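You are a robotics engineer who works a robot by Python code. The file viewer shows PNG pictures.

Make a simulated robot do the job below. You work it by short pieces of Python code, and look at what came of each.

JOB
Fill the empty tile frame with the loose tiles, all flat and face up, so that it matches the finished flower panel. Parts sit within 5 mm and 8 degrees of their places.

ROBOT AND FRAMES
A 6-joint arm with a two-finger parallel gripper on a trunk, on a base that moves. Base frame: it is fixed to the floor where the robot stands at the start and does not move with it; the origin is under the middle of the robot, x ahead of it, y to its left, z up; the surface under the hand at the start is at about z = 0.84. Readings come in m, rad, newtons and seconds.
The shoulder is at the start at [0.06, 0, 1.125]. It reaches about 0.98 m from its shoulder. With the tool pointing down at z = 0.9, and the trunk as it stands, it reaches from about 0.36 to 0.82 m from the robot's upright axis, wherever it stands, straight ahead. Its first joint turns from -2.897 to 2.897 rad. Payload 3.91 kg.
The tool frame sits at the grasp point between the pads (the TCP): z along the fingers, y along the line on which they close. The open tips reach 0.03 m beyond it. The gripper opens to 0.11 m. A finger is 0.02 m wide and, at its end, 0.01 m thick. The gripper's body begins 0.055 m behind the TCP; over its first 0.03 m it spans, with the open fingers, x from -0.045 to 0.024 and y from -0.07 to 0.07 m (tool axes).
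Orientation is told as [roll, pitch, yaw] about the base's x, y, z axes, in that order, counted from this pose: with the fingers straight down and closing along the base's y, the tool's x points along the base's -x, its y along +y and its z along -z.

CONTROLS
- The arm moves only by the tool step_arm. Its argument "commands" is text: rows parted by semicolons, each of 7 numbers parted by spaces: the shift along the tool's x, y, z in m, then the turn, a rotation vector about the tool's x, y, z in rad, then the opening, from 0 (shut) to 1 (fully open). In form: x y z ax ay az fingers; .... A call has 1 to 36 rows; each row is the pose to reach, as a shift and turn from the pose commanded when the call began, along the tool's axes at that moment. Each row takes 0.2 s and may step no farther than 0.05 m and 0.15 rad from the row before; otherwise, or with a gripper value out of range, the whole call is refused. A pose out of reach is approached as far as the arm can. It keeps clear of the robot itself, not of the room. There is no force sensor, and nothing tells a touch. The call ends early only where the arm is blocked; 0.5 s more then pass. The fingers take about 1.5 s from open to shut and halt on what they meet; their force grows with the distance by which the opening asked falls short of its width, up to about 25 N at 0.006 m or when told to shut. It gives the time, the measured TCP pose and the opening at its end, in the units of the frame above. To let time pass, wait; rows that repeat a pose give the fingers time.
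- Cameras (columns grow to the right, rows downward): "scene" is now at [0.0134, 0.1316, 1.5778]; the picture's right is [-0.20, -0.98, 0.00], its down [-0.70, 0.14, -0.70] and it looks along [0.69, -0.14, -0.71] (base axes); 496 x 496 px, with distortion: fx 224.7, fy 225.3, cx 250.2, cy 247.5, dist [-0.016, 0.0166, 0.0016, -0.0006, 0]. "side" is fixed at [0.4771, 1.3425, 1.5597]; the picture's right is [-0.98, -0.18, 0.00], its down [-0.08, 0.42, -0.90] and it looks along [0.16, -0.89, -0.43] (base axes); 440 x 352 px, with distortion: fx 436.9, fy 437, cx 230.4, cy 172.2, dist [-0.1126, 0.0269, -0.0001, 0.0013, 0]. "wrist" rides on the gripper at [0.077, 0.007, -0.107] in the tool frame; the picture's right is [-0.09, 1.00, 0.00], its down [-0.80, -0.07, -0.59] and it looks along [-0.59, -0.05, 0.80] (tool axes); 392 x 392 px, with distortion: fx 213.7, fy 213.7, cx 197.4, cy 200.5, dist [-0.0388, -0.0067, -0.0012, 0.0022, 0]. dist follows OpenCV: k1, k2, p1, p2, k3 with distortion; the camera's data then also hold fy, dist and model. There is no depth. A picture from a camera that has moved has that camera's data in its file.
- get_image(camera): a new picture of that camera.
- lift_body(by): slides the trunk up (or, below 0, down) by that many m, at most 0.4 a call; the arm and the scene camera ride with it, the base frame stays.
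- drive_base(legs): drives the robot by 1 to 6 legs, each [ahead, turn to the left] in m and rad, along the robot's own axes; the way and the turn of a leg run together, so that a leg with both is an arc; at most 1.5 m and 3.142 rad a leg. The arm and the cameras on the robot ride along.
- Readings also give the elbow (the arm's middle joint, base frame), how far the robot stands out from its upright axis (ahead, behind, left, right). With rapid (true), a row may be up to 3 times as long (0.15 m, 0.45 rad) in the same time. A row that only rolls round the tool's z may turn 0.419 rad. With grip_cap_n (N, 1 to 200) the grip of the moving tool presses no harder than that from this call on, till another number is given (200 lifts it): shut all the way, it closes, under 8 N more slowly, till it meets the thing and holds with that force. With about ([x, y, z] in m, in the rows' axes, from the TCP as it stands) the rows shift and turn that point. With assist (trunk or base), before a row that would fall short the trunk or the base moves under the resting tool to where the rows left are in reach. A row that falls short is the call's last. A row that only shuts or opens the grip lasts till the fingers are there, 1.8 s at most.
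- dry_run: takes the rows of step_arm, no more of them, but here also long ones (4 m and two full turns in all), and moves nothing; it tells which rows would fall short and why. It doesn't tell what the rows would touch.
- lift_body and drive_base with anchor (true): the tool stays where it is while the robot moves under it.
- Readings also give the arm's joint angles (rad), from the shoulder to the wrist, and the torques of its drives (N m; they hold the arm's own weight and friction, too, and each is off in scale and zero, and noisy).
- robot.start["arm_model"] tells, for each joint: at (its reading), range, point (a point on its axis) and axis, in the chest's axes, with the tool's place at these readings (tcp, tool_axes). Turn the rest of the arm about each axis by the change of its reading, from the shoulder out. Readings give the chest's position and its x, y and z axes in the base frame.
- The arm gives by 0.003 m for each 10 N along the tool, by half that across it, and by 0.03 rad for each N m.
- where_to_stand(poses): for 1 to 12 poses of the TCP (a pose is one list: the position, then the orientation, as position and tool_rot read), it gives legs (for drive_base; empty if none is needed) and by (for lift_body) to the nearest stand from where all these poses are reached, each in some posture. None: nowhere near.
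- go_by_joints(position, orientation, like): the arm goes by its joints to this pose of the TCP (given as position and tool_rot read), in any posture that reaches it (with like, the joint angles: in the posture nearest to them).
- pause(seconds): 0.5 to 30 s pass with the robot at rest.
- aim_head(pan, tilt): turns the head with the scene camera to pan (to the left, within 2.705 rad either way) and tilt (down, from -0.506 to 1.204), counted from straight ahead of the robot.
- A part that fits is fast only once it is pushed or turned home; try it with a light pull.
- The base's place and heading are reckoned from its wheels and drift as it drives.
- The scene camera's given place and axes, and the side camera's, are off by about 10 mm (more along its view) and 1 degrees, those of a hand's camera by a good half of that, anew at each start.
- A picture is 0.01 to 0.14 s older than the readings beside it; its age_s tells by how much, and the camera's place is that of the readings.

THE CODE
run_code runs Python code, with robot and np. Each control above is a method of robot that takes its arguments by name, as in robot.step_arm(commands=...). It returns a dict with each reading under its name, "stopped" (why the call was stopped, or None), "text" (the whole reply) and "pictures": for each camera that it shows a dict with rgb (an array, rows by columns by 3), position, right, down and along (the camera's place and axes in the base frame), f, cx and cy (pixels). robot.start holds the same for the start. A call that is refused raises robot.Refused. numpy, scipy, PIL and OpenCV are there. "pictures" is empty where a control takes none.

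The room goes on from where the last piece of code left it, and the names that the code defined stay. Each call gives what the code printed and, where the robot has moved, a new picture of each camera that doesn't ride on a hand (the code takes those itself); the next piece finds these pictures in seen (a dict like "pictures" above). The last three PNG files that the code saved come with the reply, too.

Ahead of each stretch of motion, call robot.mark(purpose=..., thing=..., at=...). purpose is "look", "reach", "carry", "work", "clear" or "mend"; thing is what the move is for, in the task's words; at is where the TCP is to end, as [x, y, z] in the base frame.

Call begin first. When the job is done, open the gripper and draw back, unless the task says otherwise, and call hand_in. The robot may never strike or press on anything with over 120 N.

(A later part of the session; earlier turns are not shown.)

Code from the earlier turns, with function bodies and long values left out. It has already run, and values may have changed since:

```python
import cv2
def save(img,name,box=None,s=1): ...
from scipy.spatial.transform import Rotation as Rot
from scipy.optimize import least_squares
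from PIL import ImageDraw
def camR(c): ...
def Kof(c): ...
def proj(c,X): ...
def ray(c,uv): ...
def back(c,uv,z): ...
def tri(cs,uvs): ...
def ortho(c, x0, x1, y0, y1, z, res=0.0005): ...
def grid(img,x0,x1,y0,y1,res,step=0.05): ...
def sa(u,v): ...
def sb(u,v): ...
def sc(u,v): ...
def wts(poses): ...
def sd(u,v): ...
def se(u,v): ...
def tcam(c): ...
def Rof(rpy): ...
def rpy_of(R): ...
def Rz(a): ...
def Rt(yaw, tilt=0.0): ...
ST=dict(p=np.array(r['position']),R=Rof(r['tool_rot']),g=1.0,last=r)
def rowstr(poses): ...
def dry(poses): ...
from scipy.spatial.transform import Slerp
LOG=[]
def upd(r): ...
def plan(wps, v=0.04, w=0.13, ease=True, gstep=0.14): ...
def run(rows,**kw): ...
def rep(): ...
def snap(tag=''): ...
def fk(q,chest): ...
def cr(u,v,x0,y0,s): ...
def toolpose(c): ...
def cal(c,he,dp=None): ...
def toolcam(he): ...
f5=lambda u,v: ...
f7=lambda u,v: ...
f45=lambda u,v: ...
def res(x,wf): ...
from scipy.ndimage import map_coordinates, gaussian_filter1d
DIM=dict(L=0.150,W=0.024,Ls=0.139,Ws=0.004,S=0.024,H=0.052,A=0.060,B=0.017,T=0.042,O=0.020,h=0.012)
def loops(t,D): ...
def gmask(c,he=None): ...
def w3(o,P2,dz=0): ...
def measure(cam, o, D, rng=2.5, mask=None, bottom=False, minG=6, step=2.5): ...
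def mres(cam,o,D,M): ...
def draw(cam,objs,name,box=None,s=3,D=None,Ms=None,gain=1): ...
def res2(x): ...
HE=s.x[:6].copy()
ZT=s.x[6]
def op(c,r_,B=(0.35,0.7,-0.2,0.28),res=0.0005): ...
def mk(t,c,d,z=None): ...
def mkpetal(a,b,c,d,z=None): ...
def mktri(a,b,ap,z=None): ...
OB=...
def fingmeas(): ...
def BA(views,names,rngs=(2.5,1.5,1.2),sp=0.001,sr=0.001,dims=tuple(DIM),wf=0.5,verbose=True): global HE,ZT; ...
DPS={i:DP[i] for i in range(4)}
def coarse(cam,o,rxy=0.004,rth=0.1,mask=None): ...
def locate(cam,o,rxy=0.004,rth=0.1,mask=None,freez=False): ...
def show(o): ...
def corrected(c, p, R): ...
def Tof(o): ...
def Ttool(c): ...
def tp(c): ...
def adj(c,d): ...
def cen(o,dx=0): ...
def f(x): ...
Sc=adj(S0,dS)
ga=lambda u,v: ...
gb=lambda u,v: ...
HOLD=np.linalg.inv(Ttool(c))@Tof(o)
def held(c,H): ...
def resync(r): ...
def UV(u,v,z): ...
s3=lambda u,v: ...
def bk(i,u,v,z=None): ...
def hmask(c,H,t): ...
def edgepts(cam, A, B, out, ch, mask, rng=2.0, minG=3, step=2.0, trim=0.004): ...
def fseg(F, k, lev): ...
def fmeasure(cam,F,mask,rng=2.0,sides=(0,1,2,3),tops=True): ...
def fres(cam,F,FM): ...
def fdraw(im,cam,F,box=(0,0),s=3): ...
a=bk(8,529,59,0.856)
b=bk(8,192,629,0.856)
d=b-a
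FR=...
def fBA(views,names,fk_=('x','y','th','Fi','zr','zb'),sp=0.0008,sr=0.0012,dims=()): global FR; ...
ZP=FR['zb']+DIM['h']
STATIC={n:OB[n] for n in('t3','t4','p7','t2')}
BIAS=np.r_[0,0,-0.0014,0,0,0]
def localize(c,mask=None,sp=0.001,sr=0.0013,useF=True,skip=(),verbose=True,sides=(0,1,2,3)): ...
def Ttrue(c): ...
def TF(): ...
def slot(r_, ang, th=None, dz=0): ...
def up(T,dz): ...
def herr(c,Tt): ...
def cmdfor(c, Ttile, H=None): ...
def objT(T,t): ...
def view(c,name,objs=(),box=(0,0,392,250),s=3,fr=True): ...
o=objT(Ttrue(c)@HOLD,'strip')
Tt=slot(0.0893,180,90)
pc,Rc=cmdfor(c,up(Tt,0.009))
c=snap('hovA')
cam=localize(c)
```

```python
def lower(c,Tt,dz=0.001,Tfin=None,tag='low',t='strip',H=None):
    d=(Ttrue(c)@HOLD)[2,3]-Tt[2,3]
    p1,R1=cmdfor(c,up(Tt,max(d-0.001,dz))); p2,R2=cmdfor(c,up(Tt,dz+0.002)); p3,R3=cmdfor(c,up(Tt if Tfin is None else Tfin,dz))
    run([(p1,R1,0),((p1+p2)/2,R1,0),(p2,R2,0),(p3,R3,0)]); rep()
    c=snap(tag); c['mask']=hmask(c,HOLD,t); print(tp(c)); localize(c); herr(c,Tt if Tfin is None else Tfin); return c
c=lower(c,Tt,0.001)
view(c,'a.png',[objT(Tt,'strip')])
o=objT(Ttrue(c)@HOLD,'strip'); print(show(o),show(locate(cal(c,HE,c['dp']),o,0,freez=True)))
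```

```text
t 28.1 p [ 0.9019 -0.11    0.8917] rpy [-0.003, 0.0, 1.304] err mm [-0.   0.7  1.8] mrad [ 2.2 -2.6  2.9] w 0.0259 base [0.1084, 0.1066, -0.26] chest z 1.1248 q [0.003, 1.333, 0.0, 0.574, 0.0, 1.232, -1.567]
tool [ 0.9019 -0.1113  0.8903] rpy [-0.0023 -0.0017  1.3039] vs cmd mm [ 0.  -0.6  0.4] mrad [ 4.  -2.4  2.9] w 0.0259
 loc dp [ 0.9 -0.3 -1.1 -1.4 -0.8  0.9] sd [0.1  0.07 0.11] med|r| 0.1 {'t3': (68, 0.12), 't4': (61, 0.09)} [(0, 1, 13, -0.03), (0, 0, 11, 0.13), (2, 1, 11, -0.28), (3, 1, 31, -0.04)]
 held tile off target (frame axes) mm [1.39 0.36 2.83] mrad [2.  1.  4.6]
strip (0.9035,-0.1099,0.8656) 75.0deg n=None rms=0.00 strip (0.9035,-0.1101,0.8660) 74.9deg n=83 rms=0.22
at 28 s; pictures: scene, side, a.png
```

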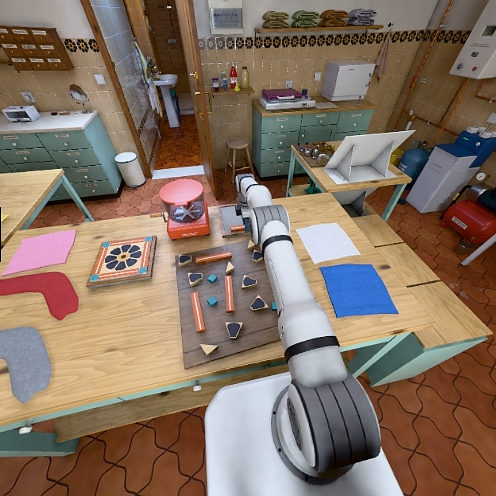

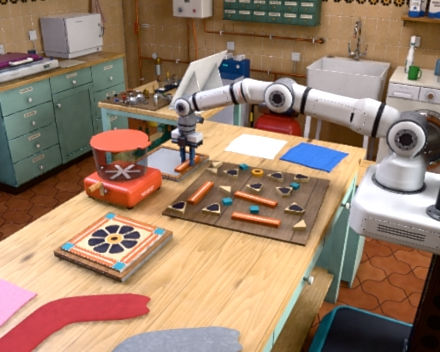

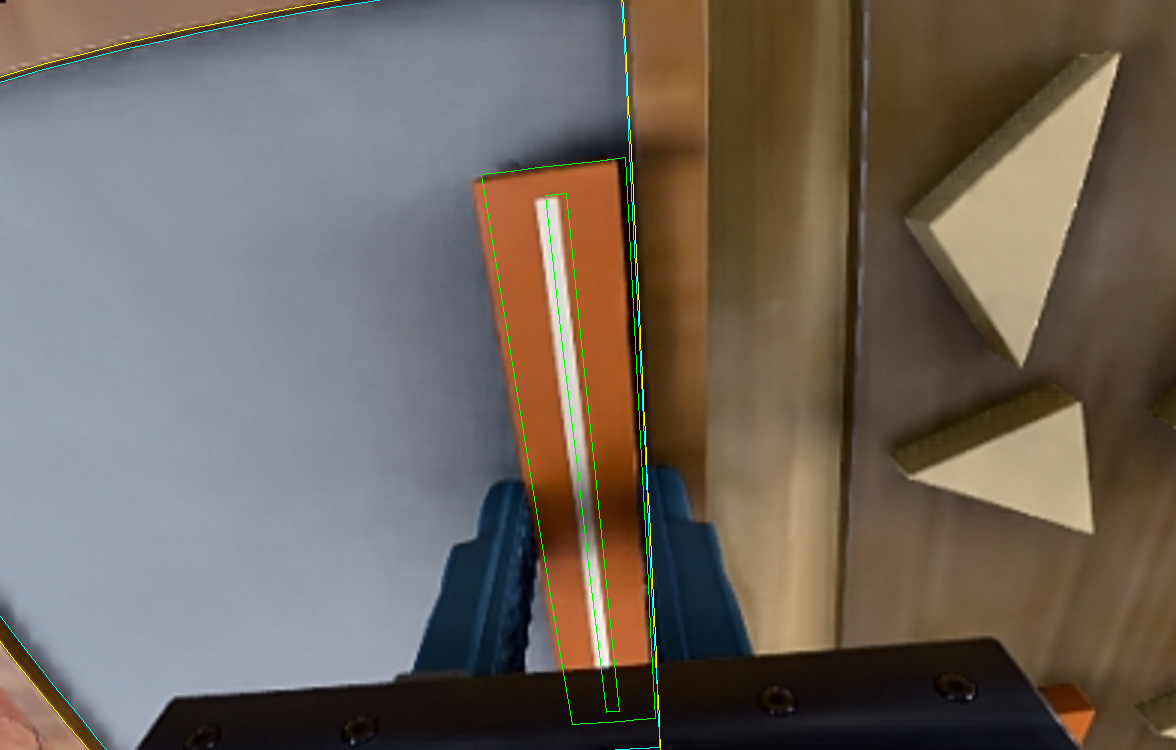

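```python
def nudge(c,Tt,dz,t,tag='adj',rot=True):
    p1,R1=cmdfor(c,up(Tt,dz))
    if not rot: R1=c['Rc']
    run([((c['pc']+p1)/2,R1,0),(p1,R1,0)]); rep()
    c=snap(tag); c['mask']=hmask(c,HOLD,t); print(tp(c)); localize(c); herr(c,Tt); return c
Tt=slot(0.0901,180,90)
c=nudge(c,Tt,0.001,'strip')
view(c,'a.png',[objT(Tt,'strip')])
def chestT(l=None):
    l=l or ST['last']; h=l['robot x, y, heading'][2]; return np.array(l['chest position']),np.array(l['chest axes'])
def ik(p,R,q0,ch=None):
    cp,cR=ch or chestT(); idx=[0,1,3,4,5,6]
    def f(x):
        q=np.zeros(7); q[idx]=x; pf,Rf=fk(q,np.zeros(3)); return np.r_[cR@pf+cp-p,Rot.from_matrix(cR@Rf@R.T).as_rotvec()*0.3]
    s=least_squares(f,np.array(q0)[idx]); q=np.zeros(7); q[idx]=s.x; return q,np.abs(s.fun).max()
cp,cR=chestT(); cR=cR if cR[1,0]<0 else cR.T
pq=None
for c_ in LOG[7:]:
    qc,_=ik(c_['pc'],c_['Rc'],c_['q'],(cp,cR)); T=Ttrue(c_); qt,_=ik(T[:3,3]-BIAS[:3],T[:3,:3],c_['q'],(cp,cR))
    if pq is not None: print(c_['tag'],'move',((qc-pq)*1000).round(0),'read-cmd',((np.array(c_['q'])-qc)*1000).round(1),'seen-cmd',((qt-qc)*1000).round(1))
    pq=qc
```

```text
t 28.7 p [ 0.9008 -0.1107  0.8913] rpy [-0.006, 0.006, 1.295] err mm [ 1.1 -0.3  3.2] mrad [-2.2 -3.4 -1.4] w 0.0259 base [0.1084, 0.1066, -0.26] chest z 1.1248 q [0.002, 1.325, 0.0, 0.59, -0.007, 1.22, -1.553]
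tool [ 0.9002 -0.1111  0.8908] rpy [-0.0045  0.0072  1.2945] vs cmd mm [ 0.5 -0.7  2.7] mrad [-3.  -1.7 -1.9] w 0.0259
 loc dp [ 1.8 -0.3 -1.5 -0.1 -1.4  0.9] sd [0.11 0.07 0.12] med|r| 0.1 {'t3': (69, 0.12), 't4': (62, 0.09)} [(0, 1, 13, -0.04), (0, 0, 11, 0.09), (2, 1, 9, -0.44), (3, 1, 35, -0.03)]
 held tile off target (frame axes) mm [1.47 0.13 2.91] mrad [-5.4 -1.5 -4.7]
fr1 move [  -42.   653.     0. -1241.    -4.   592.    40.] read-cmd [-0.1 -2.8  0.   8.1  2.  -8.7  4.4] seen-cmd [ 0.2  2.   0.  -0.4 -0.5 -5.5  6.4]
fr2 move [   6.  184.    0. -186.    0.    2.   -6.] read-cmd [  3.8  -7.    0.   16.    2.  -13.4   1.6] seen-cmd [ 4.1  1.6  0.  -0.1  0.4 -6.   1.4]
hovA move [-15.  53.   0. -37.  -2. -16.  27.] read-cmd [  1.6 -14.2   0.   31.7   1.8 -19.9   0.2] seen-cmd [  1.5  -5.1   0.   13.7   1.4 -12.   -1. ]
low move [  3.  19.   0. -18.  -1.  -2.   3.] read-cmd [ 0.  -6.5  0.  10.8  2.9 -5.7 -5.3] seen-cmd [ 1.7  2.8  0.  -7.8  3.5  2.6 -6.5]
adj move [ -0. -13.   0.  32.  -2. -20.   6.] read-cmd [-0.8 -1.7  0.  -5.2 -1.9  2.5  3.1] seen-cmd [ -0.1   6.8   0.  -21.4  -2.2  10.9   1.8]
at 29 s; pictures: scene, side, a.png
```

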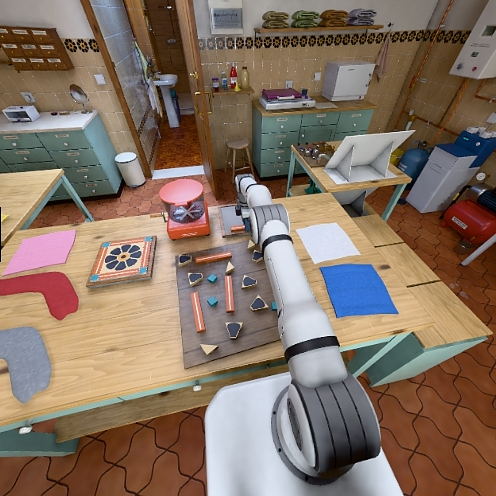

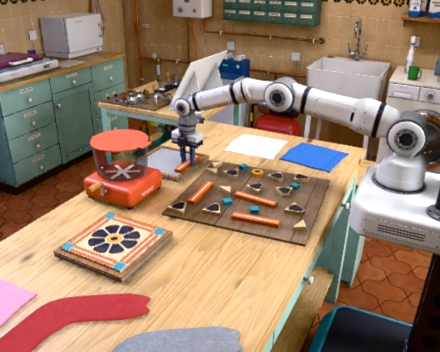

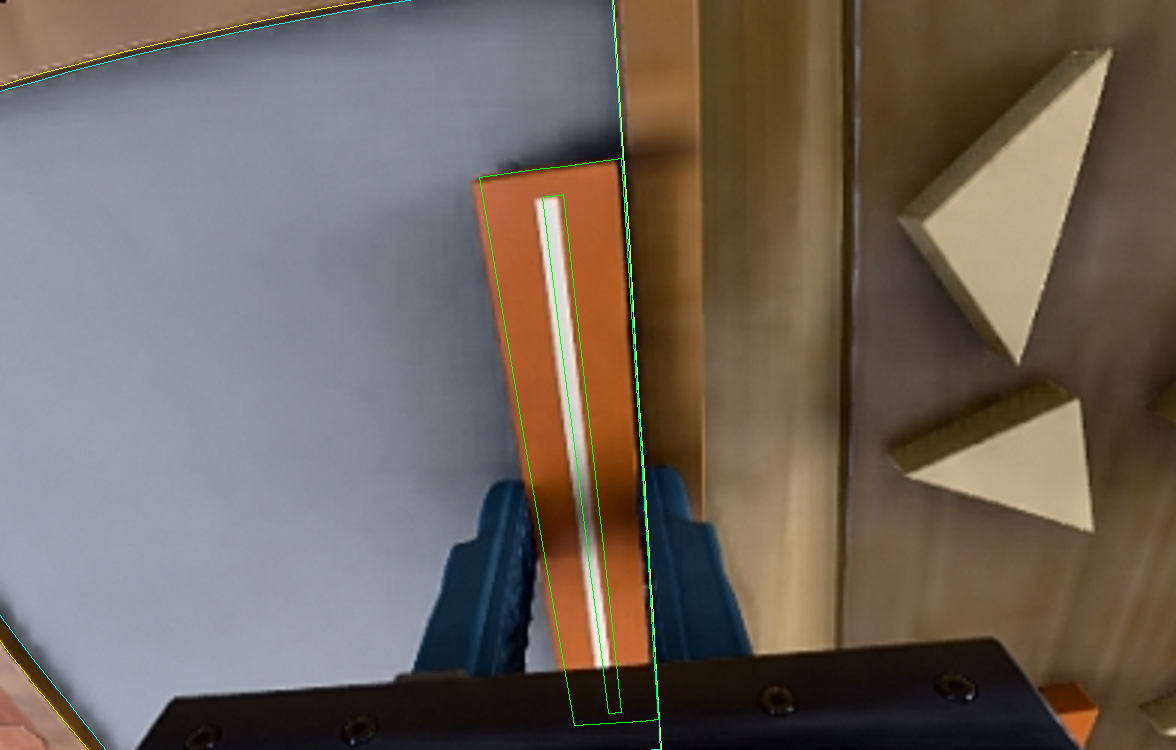

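```python
print(ST['last']['joint torques'])
print([(i,c['tag']) for i,c in enumerate(LOG)][8:])
for i in(10,11,12): DPS[i]=LOG[i]['dp'].copy()
FR0=dict(FR)
fBA([8,9,10,11,12],['t3','t4','p7','t2'],sp=0.001)
save(LOG[12]['rgb'],'a.png',(140,0,260,110),9)
save(LOG[9]['rgb'],'b.png',(0,0,130,70),9)
# thickness from the side faces
for i in(3,4,9,10,12):
    cam=cal(LOG[i],HE,DPS[i])
    for n in (('p1','p2','q1') if i<5 else ('t3','t4')):
        M=measure(cam,OB[n],DIM,2.5,None,bottom=True); M=M[M[:,3]==1]
        if len(M)>4:
            s=least_squares(lambda x:mres(cam,OB[n],dict(DIM,h=x[0]),M),[0.013],loss='soft_l1',f_scale=0.3,x_scale=.001); print(i,n,len(M),(s.x*1000).round(2),np.std(s.fun).round(2))
```

```text
[0.42, -26.63, -0.39, -5.2, -0.02, 0.84, 0.04]
[(8, 'fr1'), (9, 'fr2'), (10, 'hovA'), (11, 'low'), (12, 'adj')]
rms 0.123 {'x': 0.9871, 'y': -0.1332, 'th': -0.267, 'Fi': 0.1039, 'Fo': 0.118, 'zr': 0.8557, 'zb': 0.8503} sd [0.64 0.49 0.71 0.38 0.66 0.68] {}
8 [-0.3  0.3 -1.4  0.6  1.2  0.1] [(0, 1, 41, np.float64(-0.01)), (0, 0, 39, np.float64(-0.08)), (1, 1, 27, np.float64(0.06)), (1, 0, 27, np.float64(0.06)), (2, 0, 12, np.float64(-0.17)), (3, 1, 58, np.float64(0.05))]
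9 [-0.7  0.4 -1.3  0.1 -0.1 -1.2] [(0, 1, 24, np.float64(0.0)), (0, 0, 22, np.float64(-0.02)), (2, 1, 7, np.float64(0.1)), (3, 1, 75, np.float64(0.0))]
10 [-0.6 -0.8 -0.6  0.  -1.8  0.8] [(0, 1, 14, np.float64(0.01)), (0, 0, 13, np.float64(0.06)), (2, 1, 11, np.float64(0.06)), (3, 1, 30, np.float64(-0.02))]
11 [ 0.3  0.  -1.1 -0.4 -0.4  0. ] [(0, 1, 13, np.float64(-0.03)), (0, 0, 11, np.float64(0.05)), (2, 1, 11, np.float64(-0.05)), (3, 1, 32, np.float64(-0.01))]
12 [ 1.3  0.1 -1.4 -0.3 -0.6  0.4] [(0, 1, 13, np.float64(-0.02)), (0, 0, 11, np.float64(0.04)), (2, 1, 9, np.float64(-0.1)), (3, 1, 35, np.float64(-0.01))]
3 p2 22 [13.25] 0.14
3 q1 7 [13.09] 0.14
4 p1 33 [13.96] 0.14
4 p2 18 [13.26] 0.17
4 q1 10 [13.06] 0.11
9 t3 8 [13.67] 0.16
9 t4 9 [13.97] 0.37
10 t3 18 [13.44] 0.2
10 t4 8 [13.52] 0.2
12 t3 18 [13.8] 0.09
12 t4 8 [13.14] 0.25
at 29 s; pictures: a.png, b.png
```

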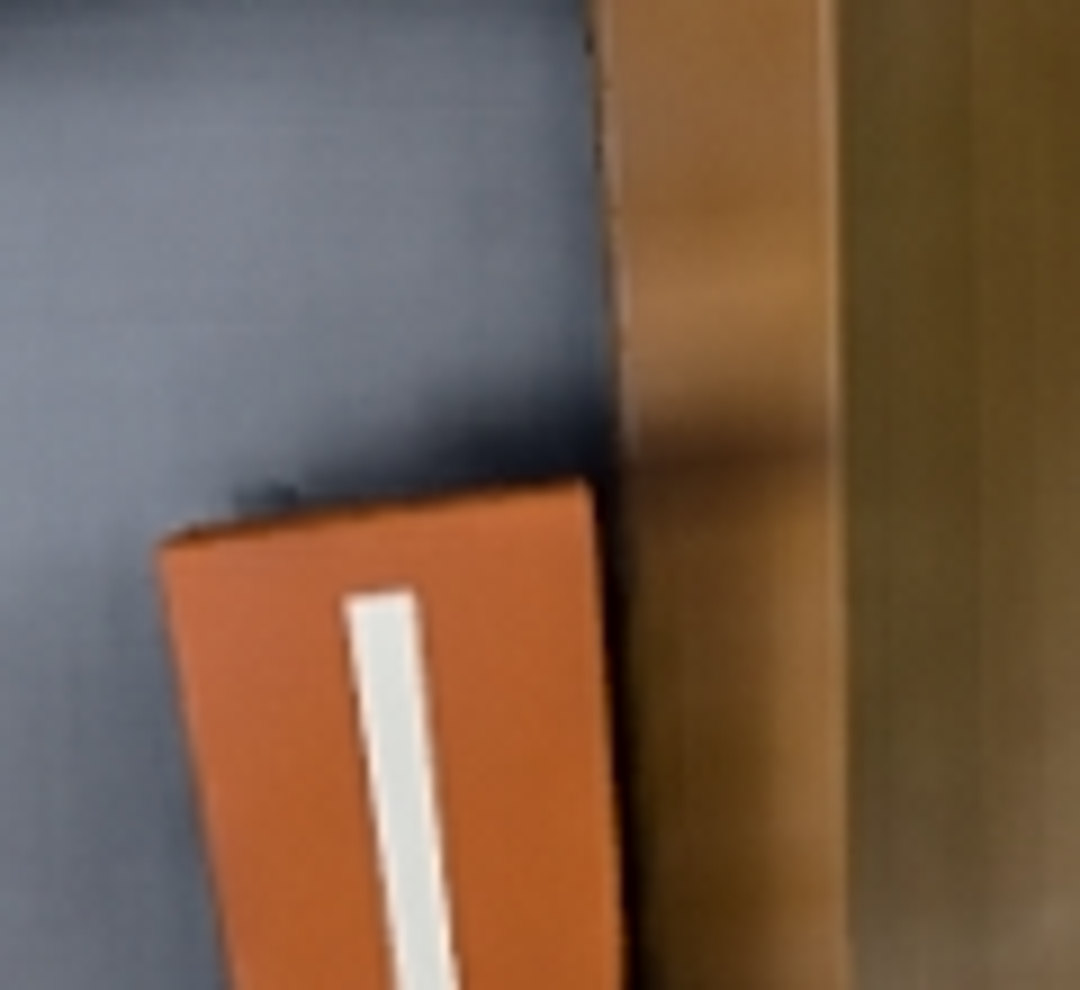

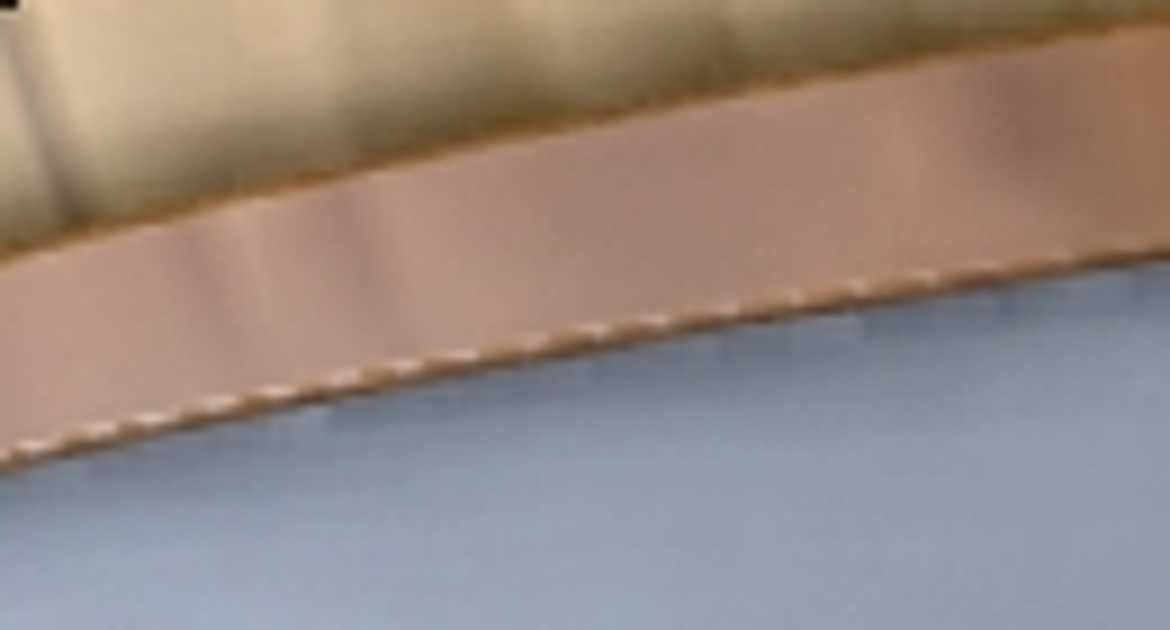

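```python
DIM['h']=0.014; ZP=0.8650
STATIC={n:OB[n] for n in('t3','t4','p7','t2')}
Tt=slot(0.0901,180,90)
Rc=ST['R']; p1=ST['p']+np.array([0,0,0.003])
run([(p1,Rc,0),(p1,Rc,0)]); rep()
c=snap('adj2'); c['mask']=hmask(c,HOLD,'strip'); print(tp(c),ST['last']['joint torques']); localize(c); herr(c,Tt)
save(c['rgb'],'a.png',(140,0,260,110),9)
```

```text
t 29.4 p [ 0.8992 -0.1097  0.891 ] rpy [-0.003, 0.006, 1.296] err mm [-0.5  0.7 -0.1] mrad [-1.4 -0.5 -0.4] w 0.0259 base [0.1084, 0.1066, -0.26] chest z 1.1247 q [0.003, 1.318, 0.0, 0.604, -0.009, 1.218, -1.553]
tool [ 0.8993 -0.1116  0.8912] rpy [-1.2000e-03  8.5000e-03  1.2939e+00] vs cmd mm [-0.4 -1.2  0.1] mrad [-3.3  1.9 -2.5] w 0.0259 [-0.3, -31.5, -0.55, -8.27, -0.07, 0.23, 0.12]
 loc dp [ 0.2  0.6 -1.9  1.  -0.5  1.3] sd [0.09 0.07 0.11] med|r| 0.08 {'t3': (68, 0.08), 't4': (62, 0.07)} [(0, 1, 12, -0.08), (0, 0, 11, 0.01), (2, 1, 11, -0.07), (3, 1, 37, 0.01)]
 held tile off target (frame axes) mm [-0.1  -0.11  0.62] mrad [-5.8  3.1 -4.6]
at 29 s; pictures: scene, side, a.png
```

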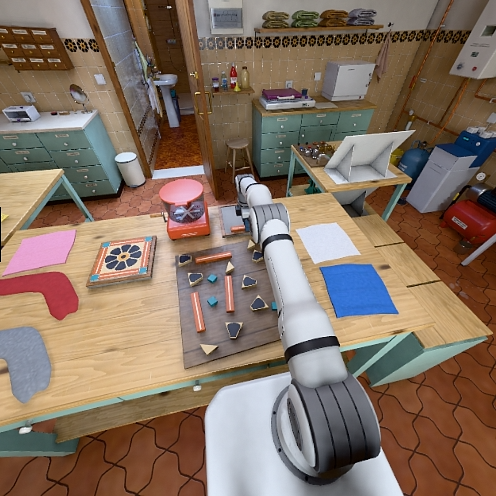

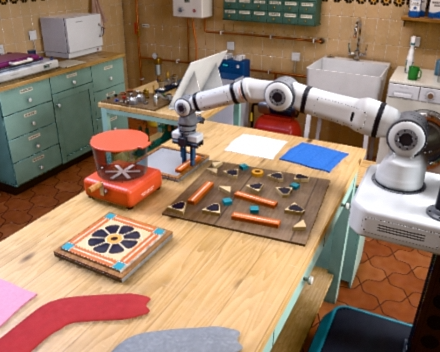

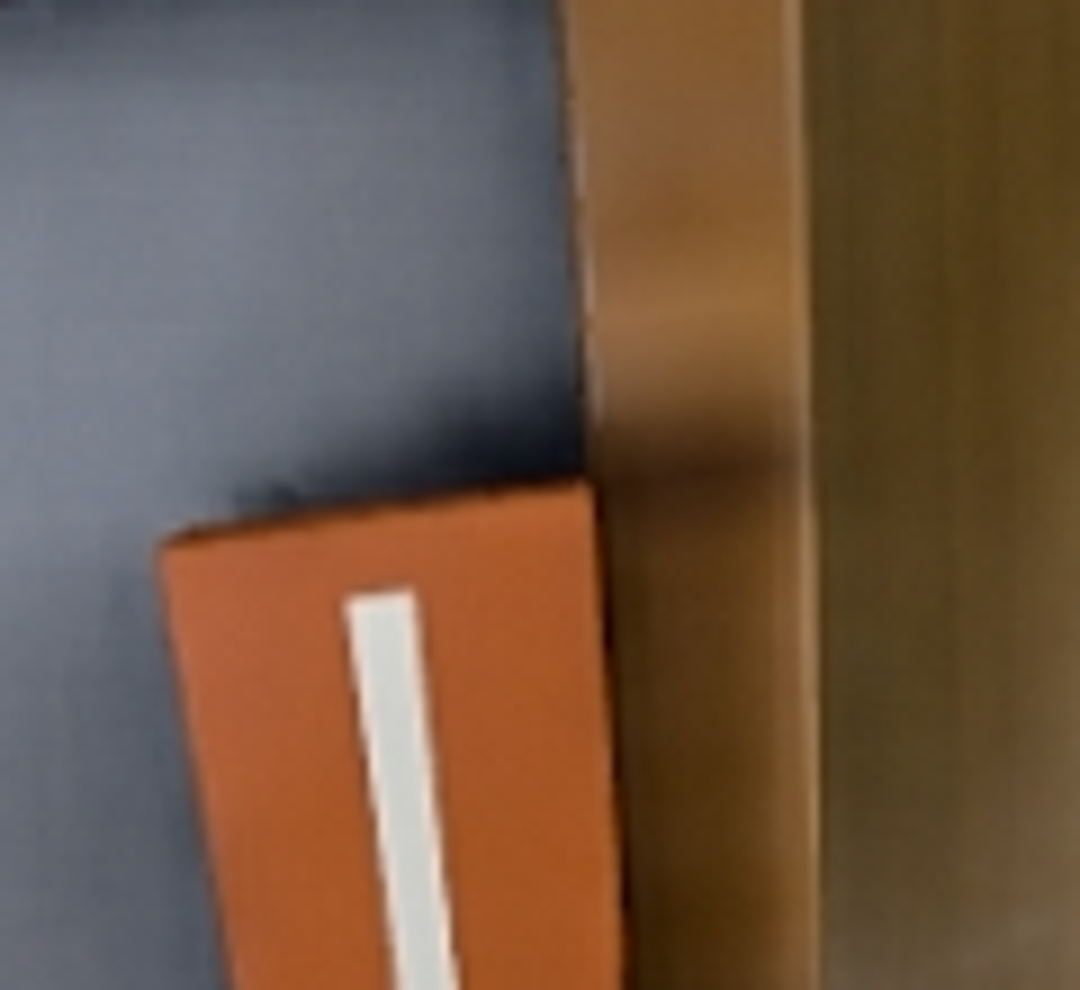

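```python
def bs(u,v): return back(Sc,[sa(u,v)],ZT)[0,:2]
INIT=dict(sB=mk('strip',(bs(463,402)+bs(443,556))/2,bs(463,402)-bs(443,556)),
 sC=mk('strip',(bs(625,366)+bs(590,507))/2,bs(625,366)-bs(590,507)),
 sD=mk('strip',(bs(510,274)+bs(670,274))/2,bs(510,274)-bs(670,274)))
for n,t,uv in(('q2','sq',(527,450)),('q3','sq',(556,357)),('q4','sq',(868,320)),('p5','petal',(710,405)),('p6','petal',(488,343)),('p8','petal',(466,261))):
    INIT[n]=mk(t,bs(*uv),(1,0))
z496=np.zeros((496,496),np.uint8); zD=np.zeros((352,440),np.uint8)
for n,o in INIT.items():
    if o['t']!='strip': o=coarse(Sc,o,0.004,np.pi/4 if o['t']=='sq' else np.pi,z496)
    OB[n]=o; print(n,show(o))
B=(0.35,0.92,-0.22,0.33)
def odraw(im,objs,B,res):
    d=ImageDraw.Draw(im)
    for n,o in objs.items():
        Pw=w3(o,loops(o['t'],DIM)[0]); pts=[((B[3]-p[1])/res,(B[1]-p[0])/res) for p in Pw]; d.line(pts+pts[:1],fill=(0,255,0)); d.text(((B[3]-o['y'])/res,(B[1]-o['x'])/res),n,fill=(255,255,255))
    return im
odraw(grid(ortho(Sc,*B,ZT,0.0005),*B,0.0005),OB,B,0.0005).save('a.png')
odraw(grid(ortho(cal(LOG[7],HE),*B,ZT,0.0005),*B,0.0005),OB,B,0.0005).save('b.png')
```

```text
sB strip (0.5956,0.2233,0.8584) -8.6deg n=None rms=0.00
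sC strip (0.6125,0.0973,0.8584) -19.2deg n=None rms=0.00
sD strip (0.8035,0.0877,0.8584) 78.0deg n=None rms=0.00
q2 sq (0.6082,0.1646,0.8584) 8.9deg n=None rms=0.00
q3 sq (0.7010,0.1317,0.8584) 31.8deg n=None rms=0.00
q4 sq (0.6910,-0.1487,0.8584) -40.4deg n=None rms=0.00
p5 petal (0.6233,0.0084,0.8584) 57.2deg n=None rms=0.00
p6 petal (0.7305,0.1869,0.8584) 172.9deg n=None rms=0.00
p8 petal (0.8417,0.2041,0.8584) -79.2deg n=None rms=0.00
at 29 s; pictures: a.png, b.png
```

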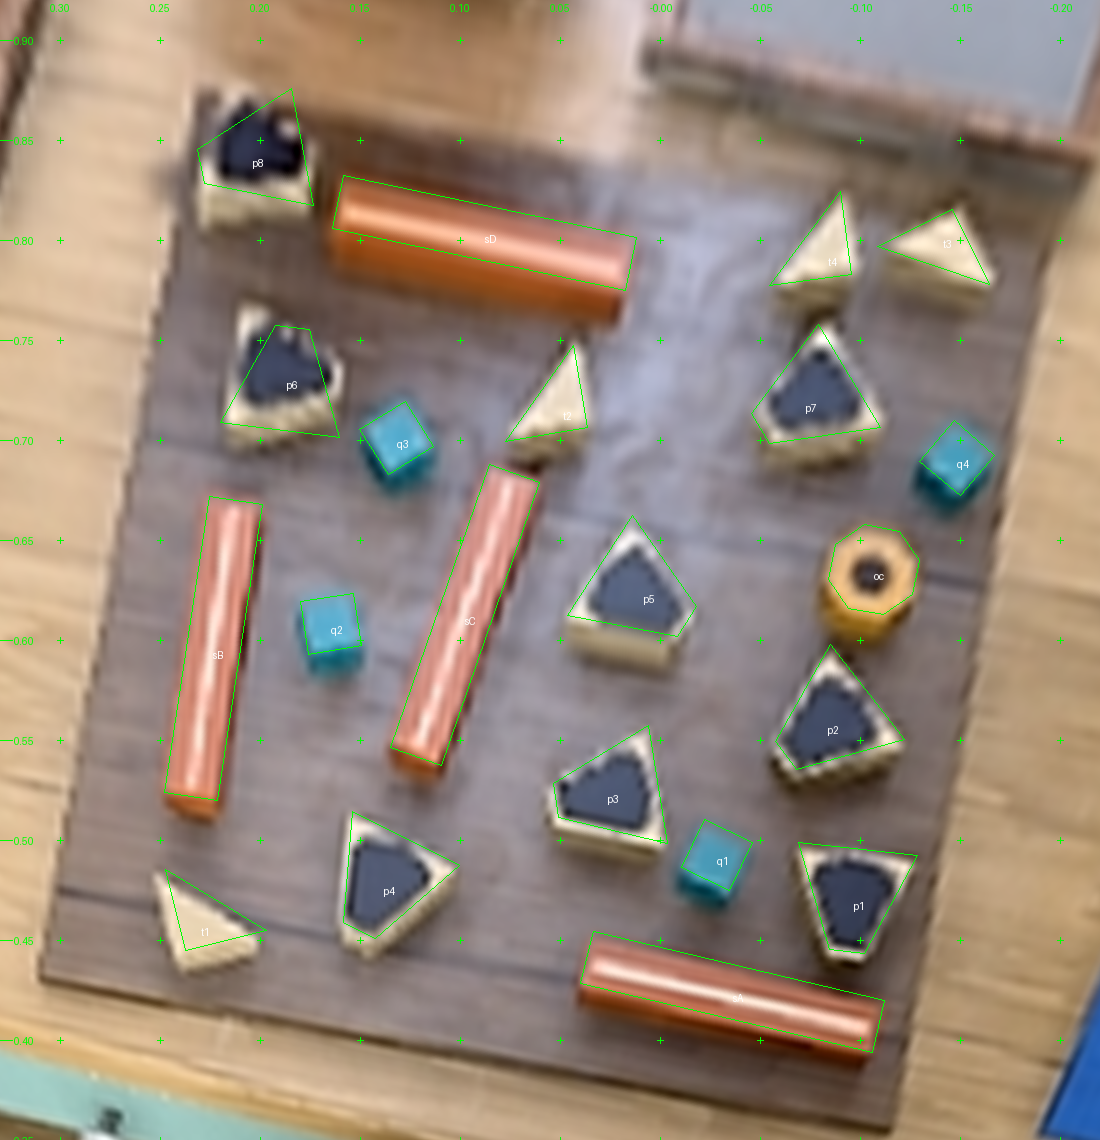

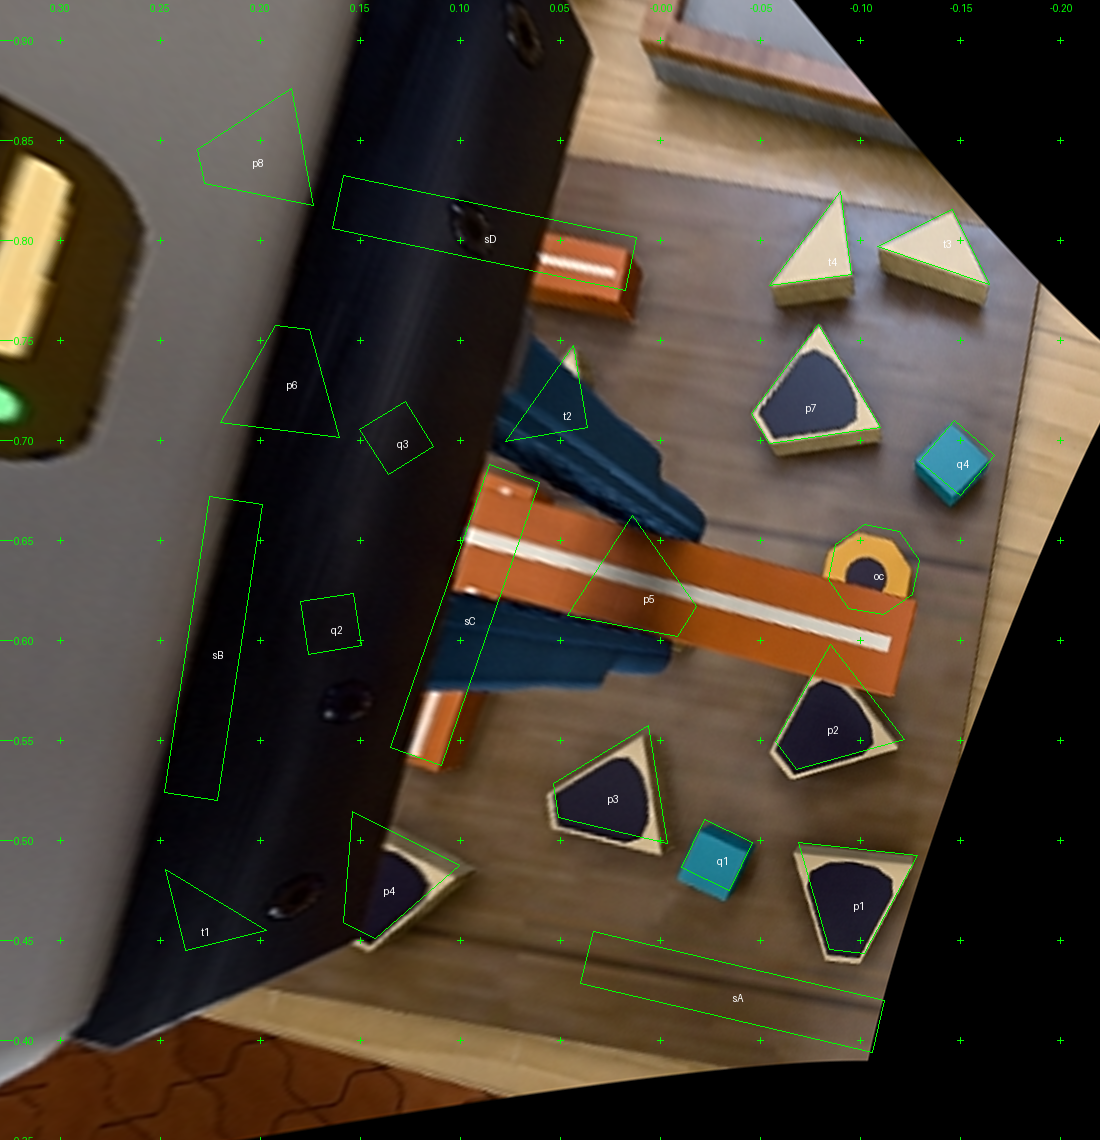

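```python
c=LOG[7]; cam=localize(c,useF=False)
new={n:locate(cam,OB[n],0.008,0.06,c['mask']) for n in('p1','p3','q1','q4','oc')}
for n,o in new.items(): print(n,show(o))
A=np.array([[OB[n]['x'],OB[n]['y']] for n in('p1','p3','q1','oc')]); Bq=np.array([[new[n]['x'],new[n]['y']] for n in('p1','p3','q1','oc')])
def rigid(A,Bq):
    a=A-A.mean(0); b=Bq-Bq.mean(0); th=np.arctan2((a[:,0]*b[:,1]-a[:,1]*b[:,0]).sum(),(a*b).sum()); return th,Bq.mean(0)-Rz(th)[:2,:2]@A.mean(0)
def mv(o,th,t):
    p=Rz(th)[:2,:2]@[o['x'],o['y']]+t; return dict(o,x=p[0],y=p[1],th=o['th']+th)
th,t=rigid(A,Bq); print(th,t)
OB['p6']['th']=np.radians(85); OB['p8']['th']=np.radians(70)
for n in OB:
    if n in new: OB[n]=new[n]
    elif n not in('t2','t3','t4','p7'): OB[n]=mv(OB[n],th,t)
LOOSE=set(OB)-{'sA'}; PLACED=set()
def silmask(cam,names,m):
    k=np.zeros_like(m)
    for n in names:
        o=STATIC[n]; lp=loops(o['t'],DIM)[0]; lp=np.concatenate([lp[e]+(lp[(e+1)%len(lp)]-lp[e])*np.linspace(0,1,8)[:,None] for e in range(len(lp))])
        uv=proj(cam,np.r_[w3(o,lp),w3(o,lp,-DIM['h'])]); uv=uv[uv[:,0]>-500]
        if len(uv)>2: cv2.fillConvexPoly(k,cv2.convexHull(np.round(uv).astype(np.int32)),1)
    return m|cv2.dilate(k,np.ones((9,9),np.uint8))
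_fm=fmeasure
def fmeasure(cam,F,mask,rng=2.0,sides=(0,1,2,3),tops=True): return _fm(cam,F,silmask(cam,[n for n in PLACED if n in STATIC],mask),rng,sides,tops)
def inframe(o):
    d=Rz(FR['th']).T@[o['x']-FR['x'],o['y']-FR['y'],0]; return d[0]*1000,d[1]*1000,(np.degrees(o['th']-FR['th'])+180)%360-180
def polydist(Pa,Pb):
    def smp(P): return np.concatenate([P[e]+(P[(e+1)%len(P)]-P[e])*np.linspace(0,1,120)[:,None] for e in range(len(P))])
    cb=(Pb*1e4).astype(np.float32).reshape(-1,1,2); ca=(Pa*1e4).astype(np.float32).reshape(-1,1,2)
    return min(min(-cv2.pointPolygonTest(cb,tuple(map(float,p*1e4)),True) for p in smp(Pa)[::3]),min(-cv2.pointPolygonTest(ca,tuple(map(float,p*1e4)),True) for p in Pb))/1e4
def poly(o): return w3(o,loops(o['t'],DIM)[0])[:,:2]
def gaps(o,names):
    g={n:round(polydist(poly(o),poly(OB[n]))*1000,1) for n in names if np.hypot(OB[n]['x']-o['x'],OB[n]['y']-o['y'])<0.16 and OB[n] is not o}
    g={n:v for n,v in g.items() if v<8}
    Pf=(poly(o)-[FR['x'],FR['y']])@Rz(FR['th'])[:2,:2]
    for nm,v in zip('NWSE',(Pf[:,0].max(),Pf[:,1].max(),-Pf[:,0].min(),-Pf[:,1].min())):
        if FR['Fi']-v<0.006: g['rim'+nm]=round(float(FR['Fi']-v)*1000,1)
    return g
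GW=dict(strip=0.0268,sq=0.0267,petal=0.0516,tri=0.0294,oct=0.0426)
def grasp_T(o,yaw,tilt,depth,along=0.):
    # tool pose whose lowest fingertip corner is `depth` under the tile's top, pad contact centred `along` the hand's forward direction from the tile's origin
    R=Rt(yaw,tilt); fw=np.array([np.cos(yaw),np.sin(yaw),0]); t=abs(tilt); sg=np.sign(tilt)
    if t<1e-3: tip=np.array([o['x'],o['y'],o['z']-depth])+fw*along
    else:
        xs=np.linspace(-.01,.01,41); zs=np.linspace(0.015,0.03,61); X,Z=np.meshgrid(xs,zs); Pw=np.stack([X,0*X,Z-0.03],-1).reshape(-1,3)@R.T
        zl=Pw[:,2].min(); k=Pw[:,2]<zl+depth
        tip=np.array([o['x'],o['y'],o['z']-depth-zl])+fw*(along-(Pw[k]@fw).mean())
    T=np.eye(4); T[:3,:3]=R; T[:3,3]=tip-R[:,2]*0.03; return T
def fclear(T,w,names):
    out=[]
    for s in(-1,1):
        Pf=(np.array([[x,s*(w/2+y),0.03,1] for x,y in((-.011,0),(.011,0),(.011,.011),(-.011,.011))])@T.T)[:,:2]
        out.append(min((round(polydist(Pf,poly(OB[n]))*1000,1),n) for n in names if np.hypot(OB[n]['x']-T[0,3],OB[n]['y']-T[1,3])<0.2))
    return out
def release(name,Tt,extra=0.008):
    t=OB[name]['t']; g=(GW[t]+extra)/0.11
    robot.mark(purpose='clear',thing=NAME[t],at=(ST['p']+[0,0,0.03]).round(4).tolist())
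    run([(ST['p'],ST['R'],g)]); c=snap('rel_'+name); localize(c)
    o=locate(cal(c,HE,c['dp']),objT(Tt,t),0.002,0.04); OB[name]=o; STATIC[name]=o; PLACED.add(name)
    print(' released',name,show(o),'in frame',np.round(inframe(o),1),'target',np.round(inframe(objT(Tt,t)),1),'gaps',gaps(o,PLACED),'free z',round(locate(cal(c,HE,c['dp']),o,0,freez=True)['z'],4))
    return c
NAME=dict(strip='orange strip tile',sq='teal corner square tile',petal='petal tile',tri='cream triangle tile',oct='yellow centre tile')
def approach(name,yaw,tilt=0.,depth=0.006,along=0.,extra=0.016,zt=0.945,hov=0.022,via=()):
    o=OB[name]; T=grasp_T(o,yaw,tilt,depth,along); g=(GW[o['t']]+extra)/0.11
    print(' finger room',fclear(T,GW[o['t']]+extra,LOOSE-{name}))
    robot.mark(purpose='reach',thing=NAME[o['t']],at=T[:3,3].round(4).tolist())
    ph=T[:3,3]+[0,0,hov]; p0=ST['p']; d=ph-p0; d[2]=0; u=d/np.linalg.norm(d)
    a=p0+[0,0,0.018]; b=p0+u*0.03; b[2]=zt; e=ph-u*0.035; e[2]=zt
    sl=Slerp([0,1],Rot.from_matrix([ST['R'],T[:3,:3]]))
    mid=[((b+e)/2,via,(g+ST['g'])/2)] if len(via) else []
    rows=plan([(a,ST['R'],ST['g']),(b,ST['R'],ST['g'])]+mid+[(e,T[:3,:3],g),(ph,T[:3,:3],g)],v=0.045,w=0.14 if (tilt or abs(ST['R'][2,2])<0.999) else 0.3)
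    rows=fixrows(rows); run(rows); c=snap('hov_'+name); print(tp(c))
    STATIC.pop(name,None)
    localize(c,useF=False); cam=cal(c,HE,c['dp'])
    o2=locate(cam,o,0.006,0.16); print(' found',show(o2),'moved',np.round([(o2['x']-o['x'])*1000,(o2['y']-o['y'])*1000,np.degrees(o2['th']-o['th'])],1),'free z',round(locate(cam,o2,0,freez=True)['z'],4))
    PK.update(name=name,dyaw=yaw-o['th'],tilt=tilt,depth=depth,along=along,g=g); OB[name]=o2
    return c
PK={}
def fixrows(rows):
    # split rows whose turn is too long unless it is a pure roll
    out=[]; pp,Rp,gp=ST['p'],ST['R'],ST['g']
    for p,R,g in rows:
        a=Rot.from_matrix(Rp.T@R).as_rotvec(); dist=np.linalg.norm(p-pp)
        n=int(np.ceil(max(np.linalg.norm(a)/0.145,dist/0.049,1e-6)))
        for k in range(1,n+1): out.append((pp+(p-pp)*k/n,Rp@Rot.from_rotvec(a*k/n).as_matrix(),gp+(g-gp)*k/n))
        pp,Rp,gp=p,R,g
    return out
def grip(c):
    global HOLD
    name=PK['name']; o=OB[name]; T=grasp_T(o,o['th']+PK['dyaw'],PK['tilt'],PK['depth'],PK['along'])
    p1,R1=cmdfor(c,T,np.eye(4)); g=PK['g']; g2=(GW[o['t']]+0.011)/0.11
    run(fixrows([(p1+[0,0,0.014],R1,g),(p1+[0,0,0.005],R1,g2),(p1,R1,g2),(p1,R1,0.)])); c=snap('grip_'+name); print(tp(c))
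    localize(c,useF=False); cam=cal(c,HE,c['dp']); o2=locate(cam,o,0.003,0.06); oz=locate(cam,o2,0,freez=True)
    HOLD=np.linalg.inv(Ttrue(c))@Tof(o2); LOOSE.discard(name); OB[name]=o2
    low=min((Ttrue(c)@[x,0,0.03,1])[2] for x in(-.01,.01))
    print(' gripped',show(o2),'free z',round(oz['z'],4),'in hand mm',(HOLD[:3,3]*1000).round(1),'yaw off',round((np.degrees(o2['th']+PK['dyaw']-np.arctan2(-Ttrue(c)[0,1],Ttrue(c)[1,1]))+180)%360-180,1),'depth',round((o2['z']-low)*1000,1))
    return c
c=release('sA',Tt)
view(c,'a.png',[OB['sA']])
```

```text
loc dp [ 0.1 -0.4 -0.2  0.  -1.9  0.2] sd [0.39 0.3  0.54] med|r| 0.14 {'t3': (42, 0.09), 't4': (34, 0.11), 'p7': (50, 0.19)} []
p1 petal (0.4655,-0.0942,0.8584) -5.8deg n=82 rms=0.13
p3 petal (0.5189,0.0293,0.8584) -81.2deg n=72 rms=0.25
q1 sq (0.4877,-0.0265,0.8584) -114.9deg n=48 rms=0.13
q4 sq (0.6903,-0.1462,0.8584) -44.4deg n=57 rms=0.18
oc oct (0.6314,-0.1033,0.8584) 32.8deg n=30 rms=0.07
0.008543851258445666 [-0.0048247  -0.00184231]
 loc dp [ 0.9 -0.5 -1.   1.2 -0.4 -0.3] sd [0.08 0.07 0.1 ] med|r| 0.08 {'t3': (68, 0.09), 't4': (62, 0.06)} [(0, 1, 12, -0.07), (0, 0, 11, 0.02), (2, 1, 38, -0.01), (3, 1, 37, 0.03)]
 released sA strip (0.9001,-0.1099,0.8650) 74.4deg n=101 rms=0.23 in frame [-90.1  -0.4  89.7] target [-90.1  -0.   90. ] gaps {'rimS': 0.0} free z 0.8635
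at 30 s; pictures: scene, side, a.png
```

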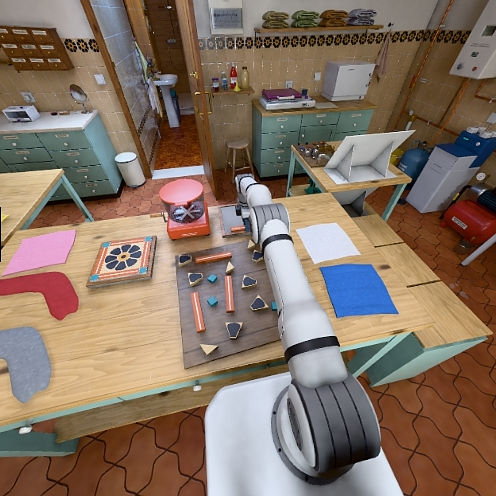

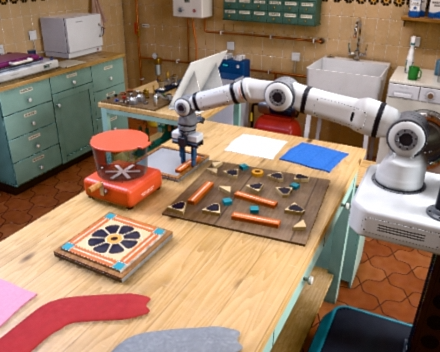

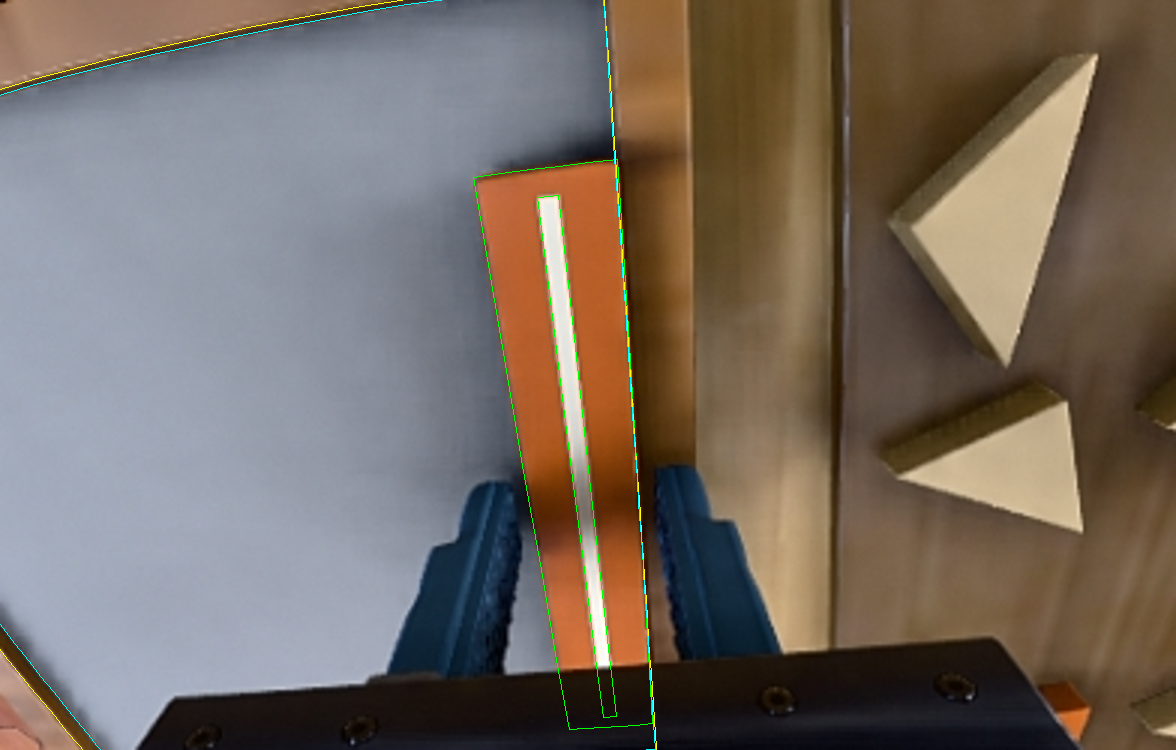

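```python
ZP=0.8645; OB['sA']['z']=ZP
def survey(c,rxy=0.006,first=None):
    # camera height from the known sizes of the loose tiles in view; updates their places
    pt,Rtl=toolpose(c); pr=BIAS+0.5*np.r_[c['p']-pt,Rot.from_matrix(c['R']@Rtl.T).as_rotvec()]
    cam=cal(c,HE,pr); mask=c.get('mask',gmask(c)); oo={}
    for n in LOOSE:
        o=OB[n]; lp=loops(o['t'],DIM)[0]; uv=proj(cam,w3(o,np.concatenate([lp[e]+(lp[(e+1)%len(lp)]-lp[e])*np.linspace(0,1,8)[:,None] for e in range(len(lp))])))
        vis=np.mean([(4<u<387 and 4<v<387 and not mask[int(v),int(u)]) for u,v in uv])
        if n!=first and (vis<0.6 or np.hypot(o['x']-cam['position'][0],o['y']-cam['position'][1])>0.2): continue
        o2=locate(cam,o,rxy,0.16,mask)
        if o2['rms']<0.35 or n==first: oo[n]=o2
    names=list(oo)
    def f(x):
        dp=pr.copy(); dp[2]+=x[0]; cam=cal(c,HE,dp)
        r_=np.concatenate([mres(cam,dict(oo[n],x=x[1+3*j],y=x[2+3*j],th=x[3+3*j]),DIM,oo[n]['M']) for j,n in enumerate(names)]+[np.zeros(0)])
        return np.r_[np.sign(r_)*np.sqrt(0.09*np.log1p(r_**2/0.09)),x[0]/0.0008*0.7]
    s=least_squares(f,np.r_[0,np.ravel([[oo[n][k] for k in('x','y','th')] for n in names])],x_scale=0.001,max_nfev=15)
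    dp=pr.copy(); dp[2]+=s.x[0]; c['dp']=dp
    for j,n in enumerate(names):
        o=dict(oo[n],x=s.x[1+3*j],y=s.x[2+3*j],th=s.x[3+3*j])
        if n not in STATIC: OB[n]=o
        oo[n]=o
    print(' survey dp',(dp*1000).round(1),'dz',round(s.x[0]*1000,2),{n:(o['n'],round(o['rms'],2)) for n,o in oo.items()})
    return oo
def approach(name,yaw,tilt=0.,depth=0.006,along=0.,extra=0.016,zt=0.945,hov=0.022,via=()):
    o=OB[name]; T=grasp_T(o,yaw,tilt,depth,along); g=(GW[o['t']]+extra)/0.11
    print(' finger room',fclear(T,GW[o['t']]+extra,LOOSE-{name}))
    robot.mark(purpose='reach',thing=NAME[o['t']],at=T[:3,3].round(4).tolist())
    ph=T[:3,3]+[0,0,hov]
    run(travel(ph,T[:3,:3],g,zt,via)); c=snap('hov_'+name); print(tp(c))
    STATIC.pop(name,None); oo=survey(c,first=name); o2=oo[name]
    print(' found',show(o2),'moved',np.round([(o2['x']-o['x'])*1000,(o2['y']-o['y'])*1000,np.degrees(o2['th']-o['th'])],1))
    PK.update(name=name,dyaw=yaw-o['th'],tilt=tilt,depth=depth,along=along,g=g)
    view(c,'a.png',oo.values(),fr=False)
    return c
def yawtilt(R):
    y=np.arctan2(-R[0,1],R[1,1]); z=Rz(-y)@R[:,2]; return y,np.arctan2(z[0],-z[2])
def travel(ph,R1,g1,zt=0.945,via=(),rise=0.018,dyaw=None):
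    # up, across on a rounded path while the hand turns and the fingers move, and down to ph
    p0=ST['p']; R0_=ST['R']; g0=ST['g']; d=ph-p0; d[2]=0; D=np.linalg.norm(d); u=d/max(D,1e-9); k=min(0.04,D/3)
    a=p0+[0,0,rise]; b=p0+u*k; b[2]=max(zt,a[2]); e=ph-u*k; e[2]=max(zt,ph[2]+0.01); f_=ph+[0,0,0.008]
    y0,t0=yawtilt(R0_); y1,t1=yawtilt(R1); h=ST['last']['robot x, y, heading'][2]; wr=lambda y:(y-h+np.pi)%(2*np.pi)-np.pi
    dy=(wr(y1)-wr(y0)) if dyaw is None else dyaw
    E0=R0_@Rt(y0,t0).T; E1=R1@Rt(y1,t1).T; sl=Slerp([0,1],Rot.from_matrix([E0,E1]))
    Pm=np.array([b]+[np.asarray(v) for v in via]+[e]); cl=np.r_[0,np.cumsum(np.linalg.norm(np.diff(Pm,axis=0),axis=1))]
    n=int(np.ceil(max(cl[-1]/0.047,np.hypot(dy,t1-t0)/0.14,1)))
    rows=[(a,R0_,g0),(b,R0_,g0)]
    for i in range(1,n+1):
        s_=i/n; rows.append((np.array([np.interp(s_*cl[-1],cl,Pm[:,j]) for j in range(3)]),sl(s_).as_matrix()@Rt(y0+dy*s_,t0+(t1-t0)*s_),g0+(g1-g0)*s_))
    rows+=[(f_,R1,g1),(ph,R1,g1)]
    return fixrows(rows)
def grip(c):
    global HOLD
    name=PK['name']; o=OB[name]; T=grasp_T(o,o['th']+PK['dyaw'],PK['tilt'],PK['depth'],PK['along'])
    p1,R1=cmdfor(c,T,np.eye(4)); g=PK['g']; g2=(GW[o['t']]+0.011)/0.11
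    run(fixrows([(p1+[0,0,0.014],R1,g),(p1+[0,0,0.004],R1,g2),(p1,R1,g2),(p1,R1,0.)])); c=snap('grip_'+name); print(tp(c))
    oo=survey(c,0.003,first=name); o2=oo[name]; oz=locate(cal(c,HE,c['dp']),o2,0,freez=True)
    HOLD=np.linalg.inv(Ttrue(c))@Tof(o2); LOOSE.discard(name); OB[name]=o2
    low=min((Ttrue(c)@[x,0,0.03,1])[2] for x in(-.01,.01))
    print(' gripped',show(o2),'free z',round(oz['z'],4),'in hand mm',(HOLD[:3,3]*1000).round(1),'yaw off',round((np.degrees(o2['th']+PK['dyaw']-yawtilt(Ttrue(c)[:3,:3])[0])+180)%360-180,1),'depth',round((o2['z']-low)*1000,1))
    view(c,'b.png',[o2],(110,90,290,240),6,fr=False)
    return c
c=approach('q1',OB['q1']['th']+np.pi,depth=0.0065)
```

```text
finger room [(22.9, 'p1'), (21.4, 'p3')]
tool [ 0.4841 -0.0248  0.9045] rpy [-3.9000e-03 -1.1000e-03  1.1313e+00] vs cmd mm [-3.6  1.8  0.6] mrad [-0.7 -4.  -4.2] w 0.0427
 survey dp [ 0.5 -0.2 -1.5  0.4 -0.2  0.3] dz 0.09 {'q1': (68, 0.19), 'p2': (81, 0.16), 'p1': (90, 0.12)}
 found sq (0.4897,-0.0257,0.8584) -114.2deg n=68 rms=0.19 moved [2.  0.9 0.7]
at 34 s; pictures: scene, side, a.png
```

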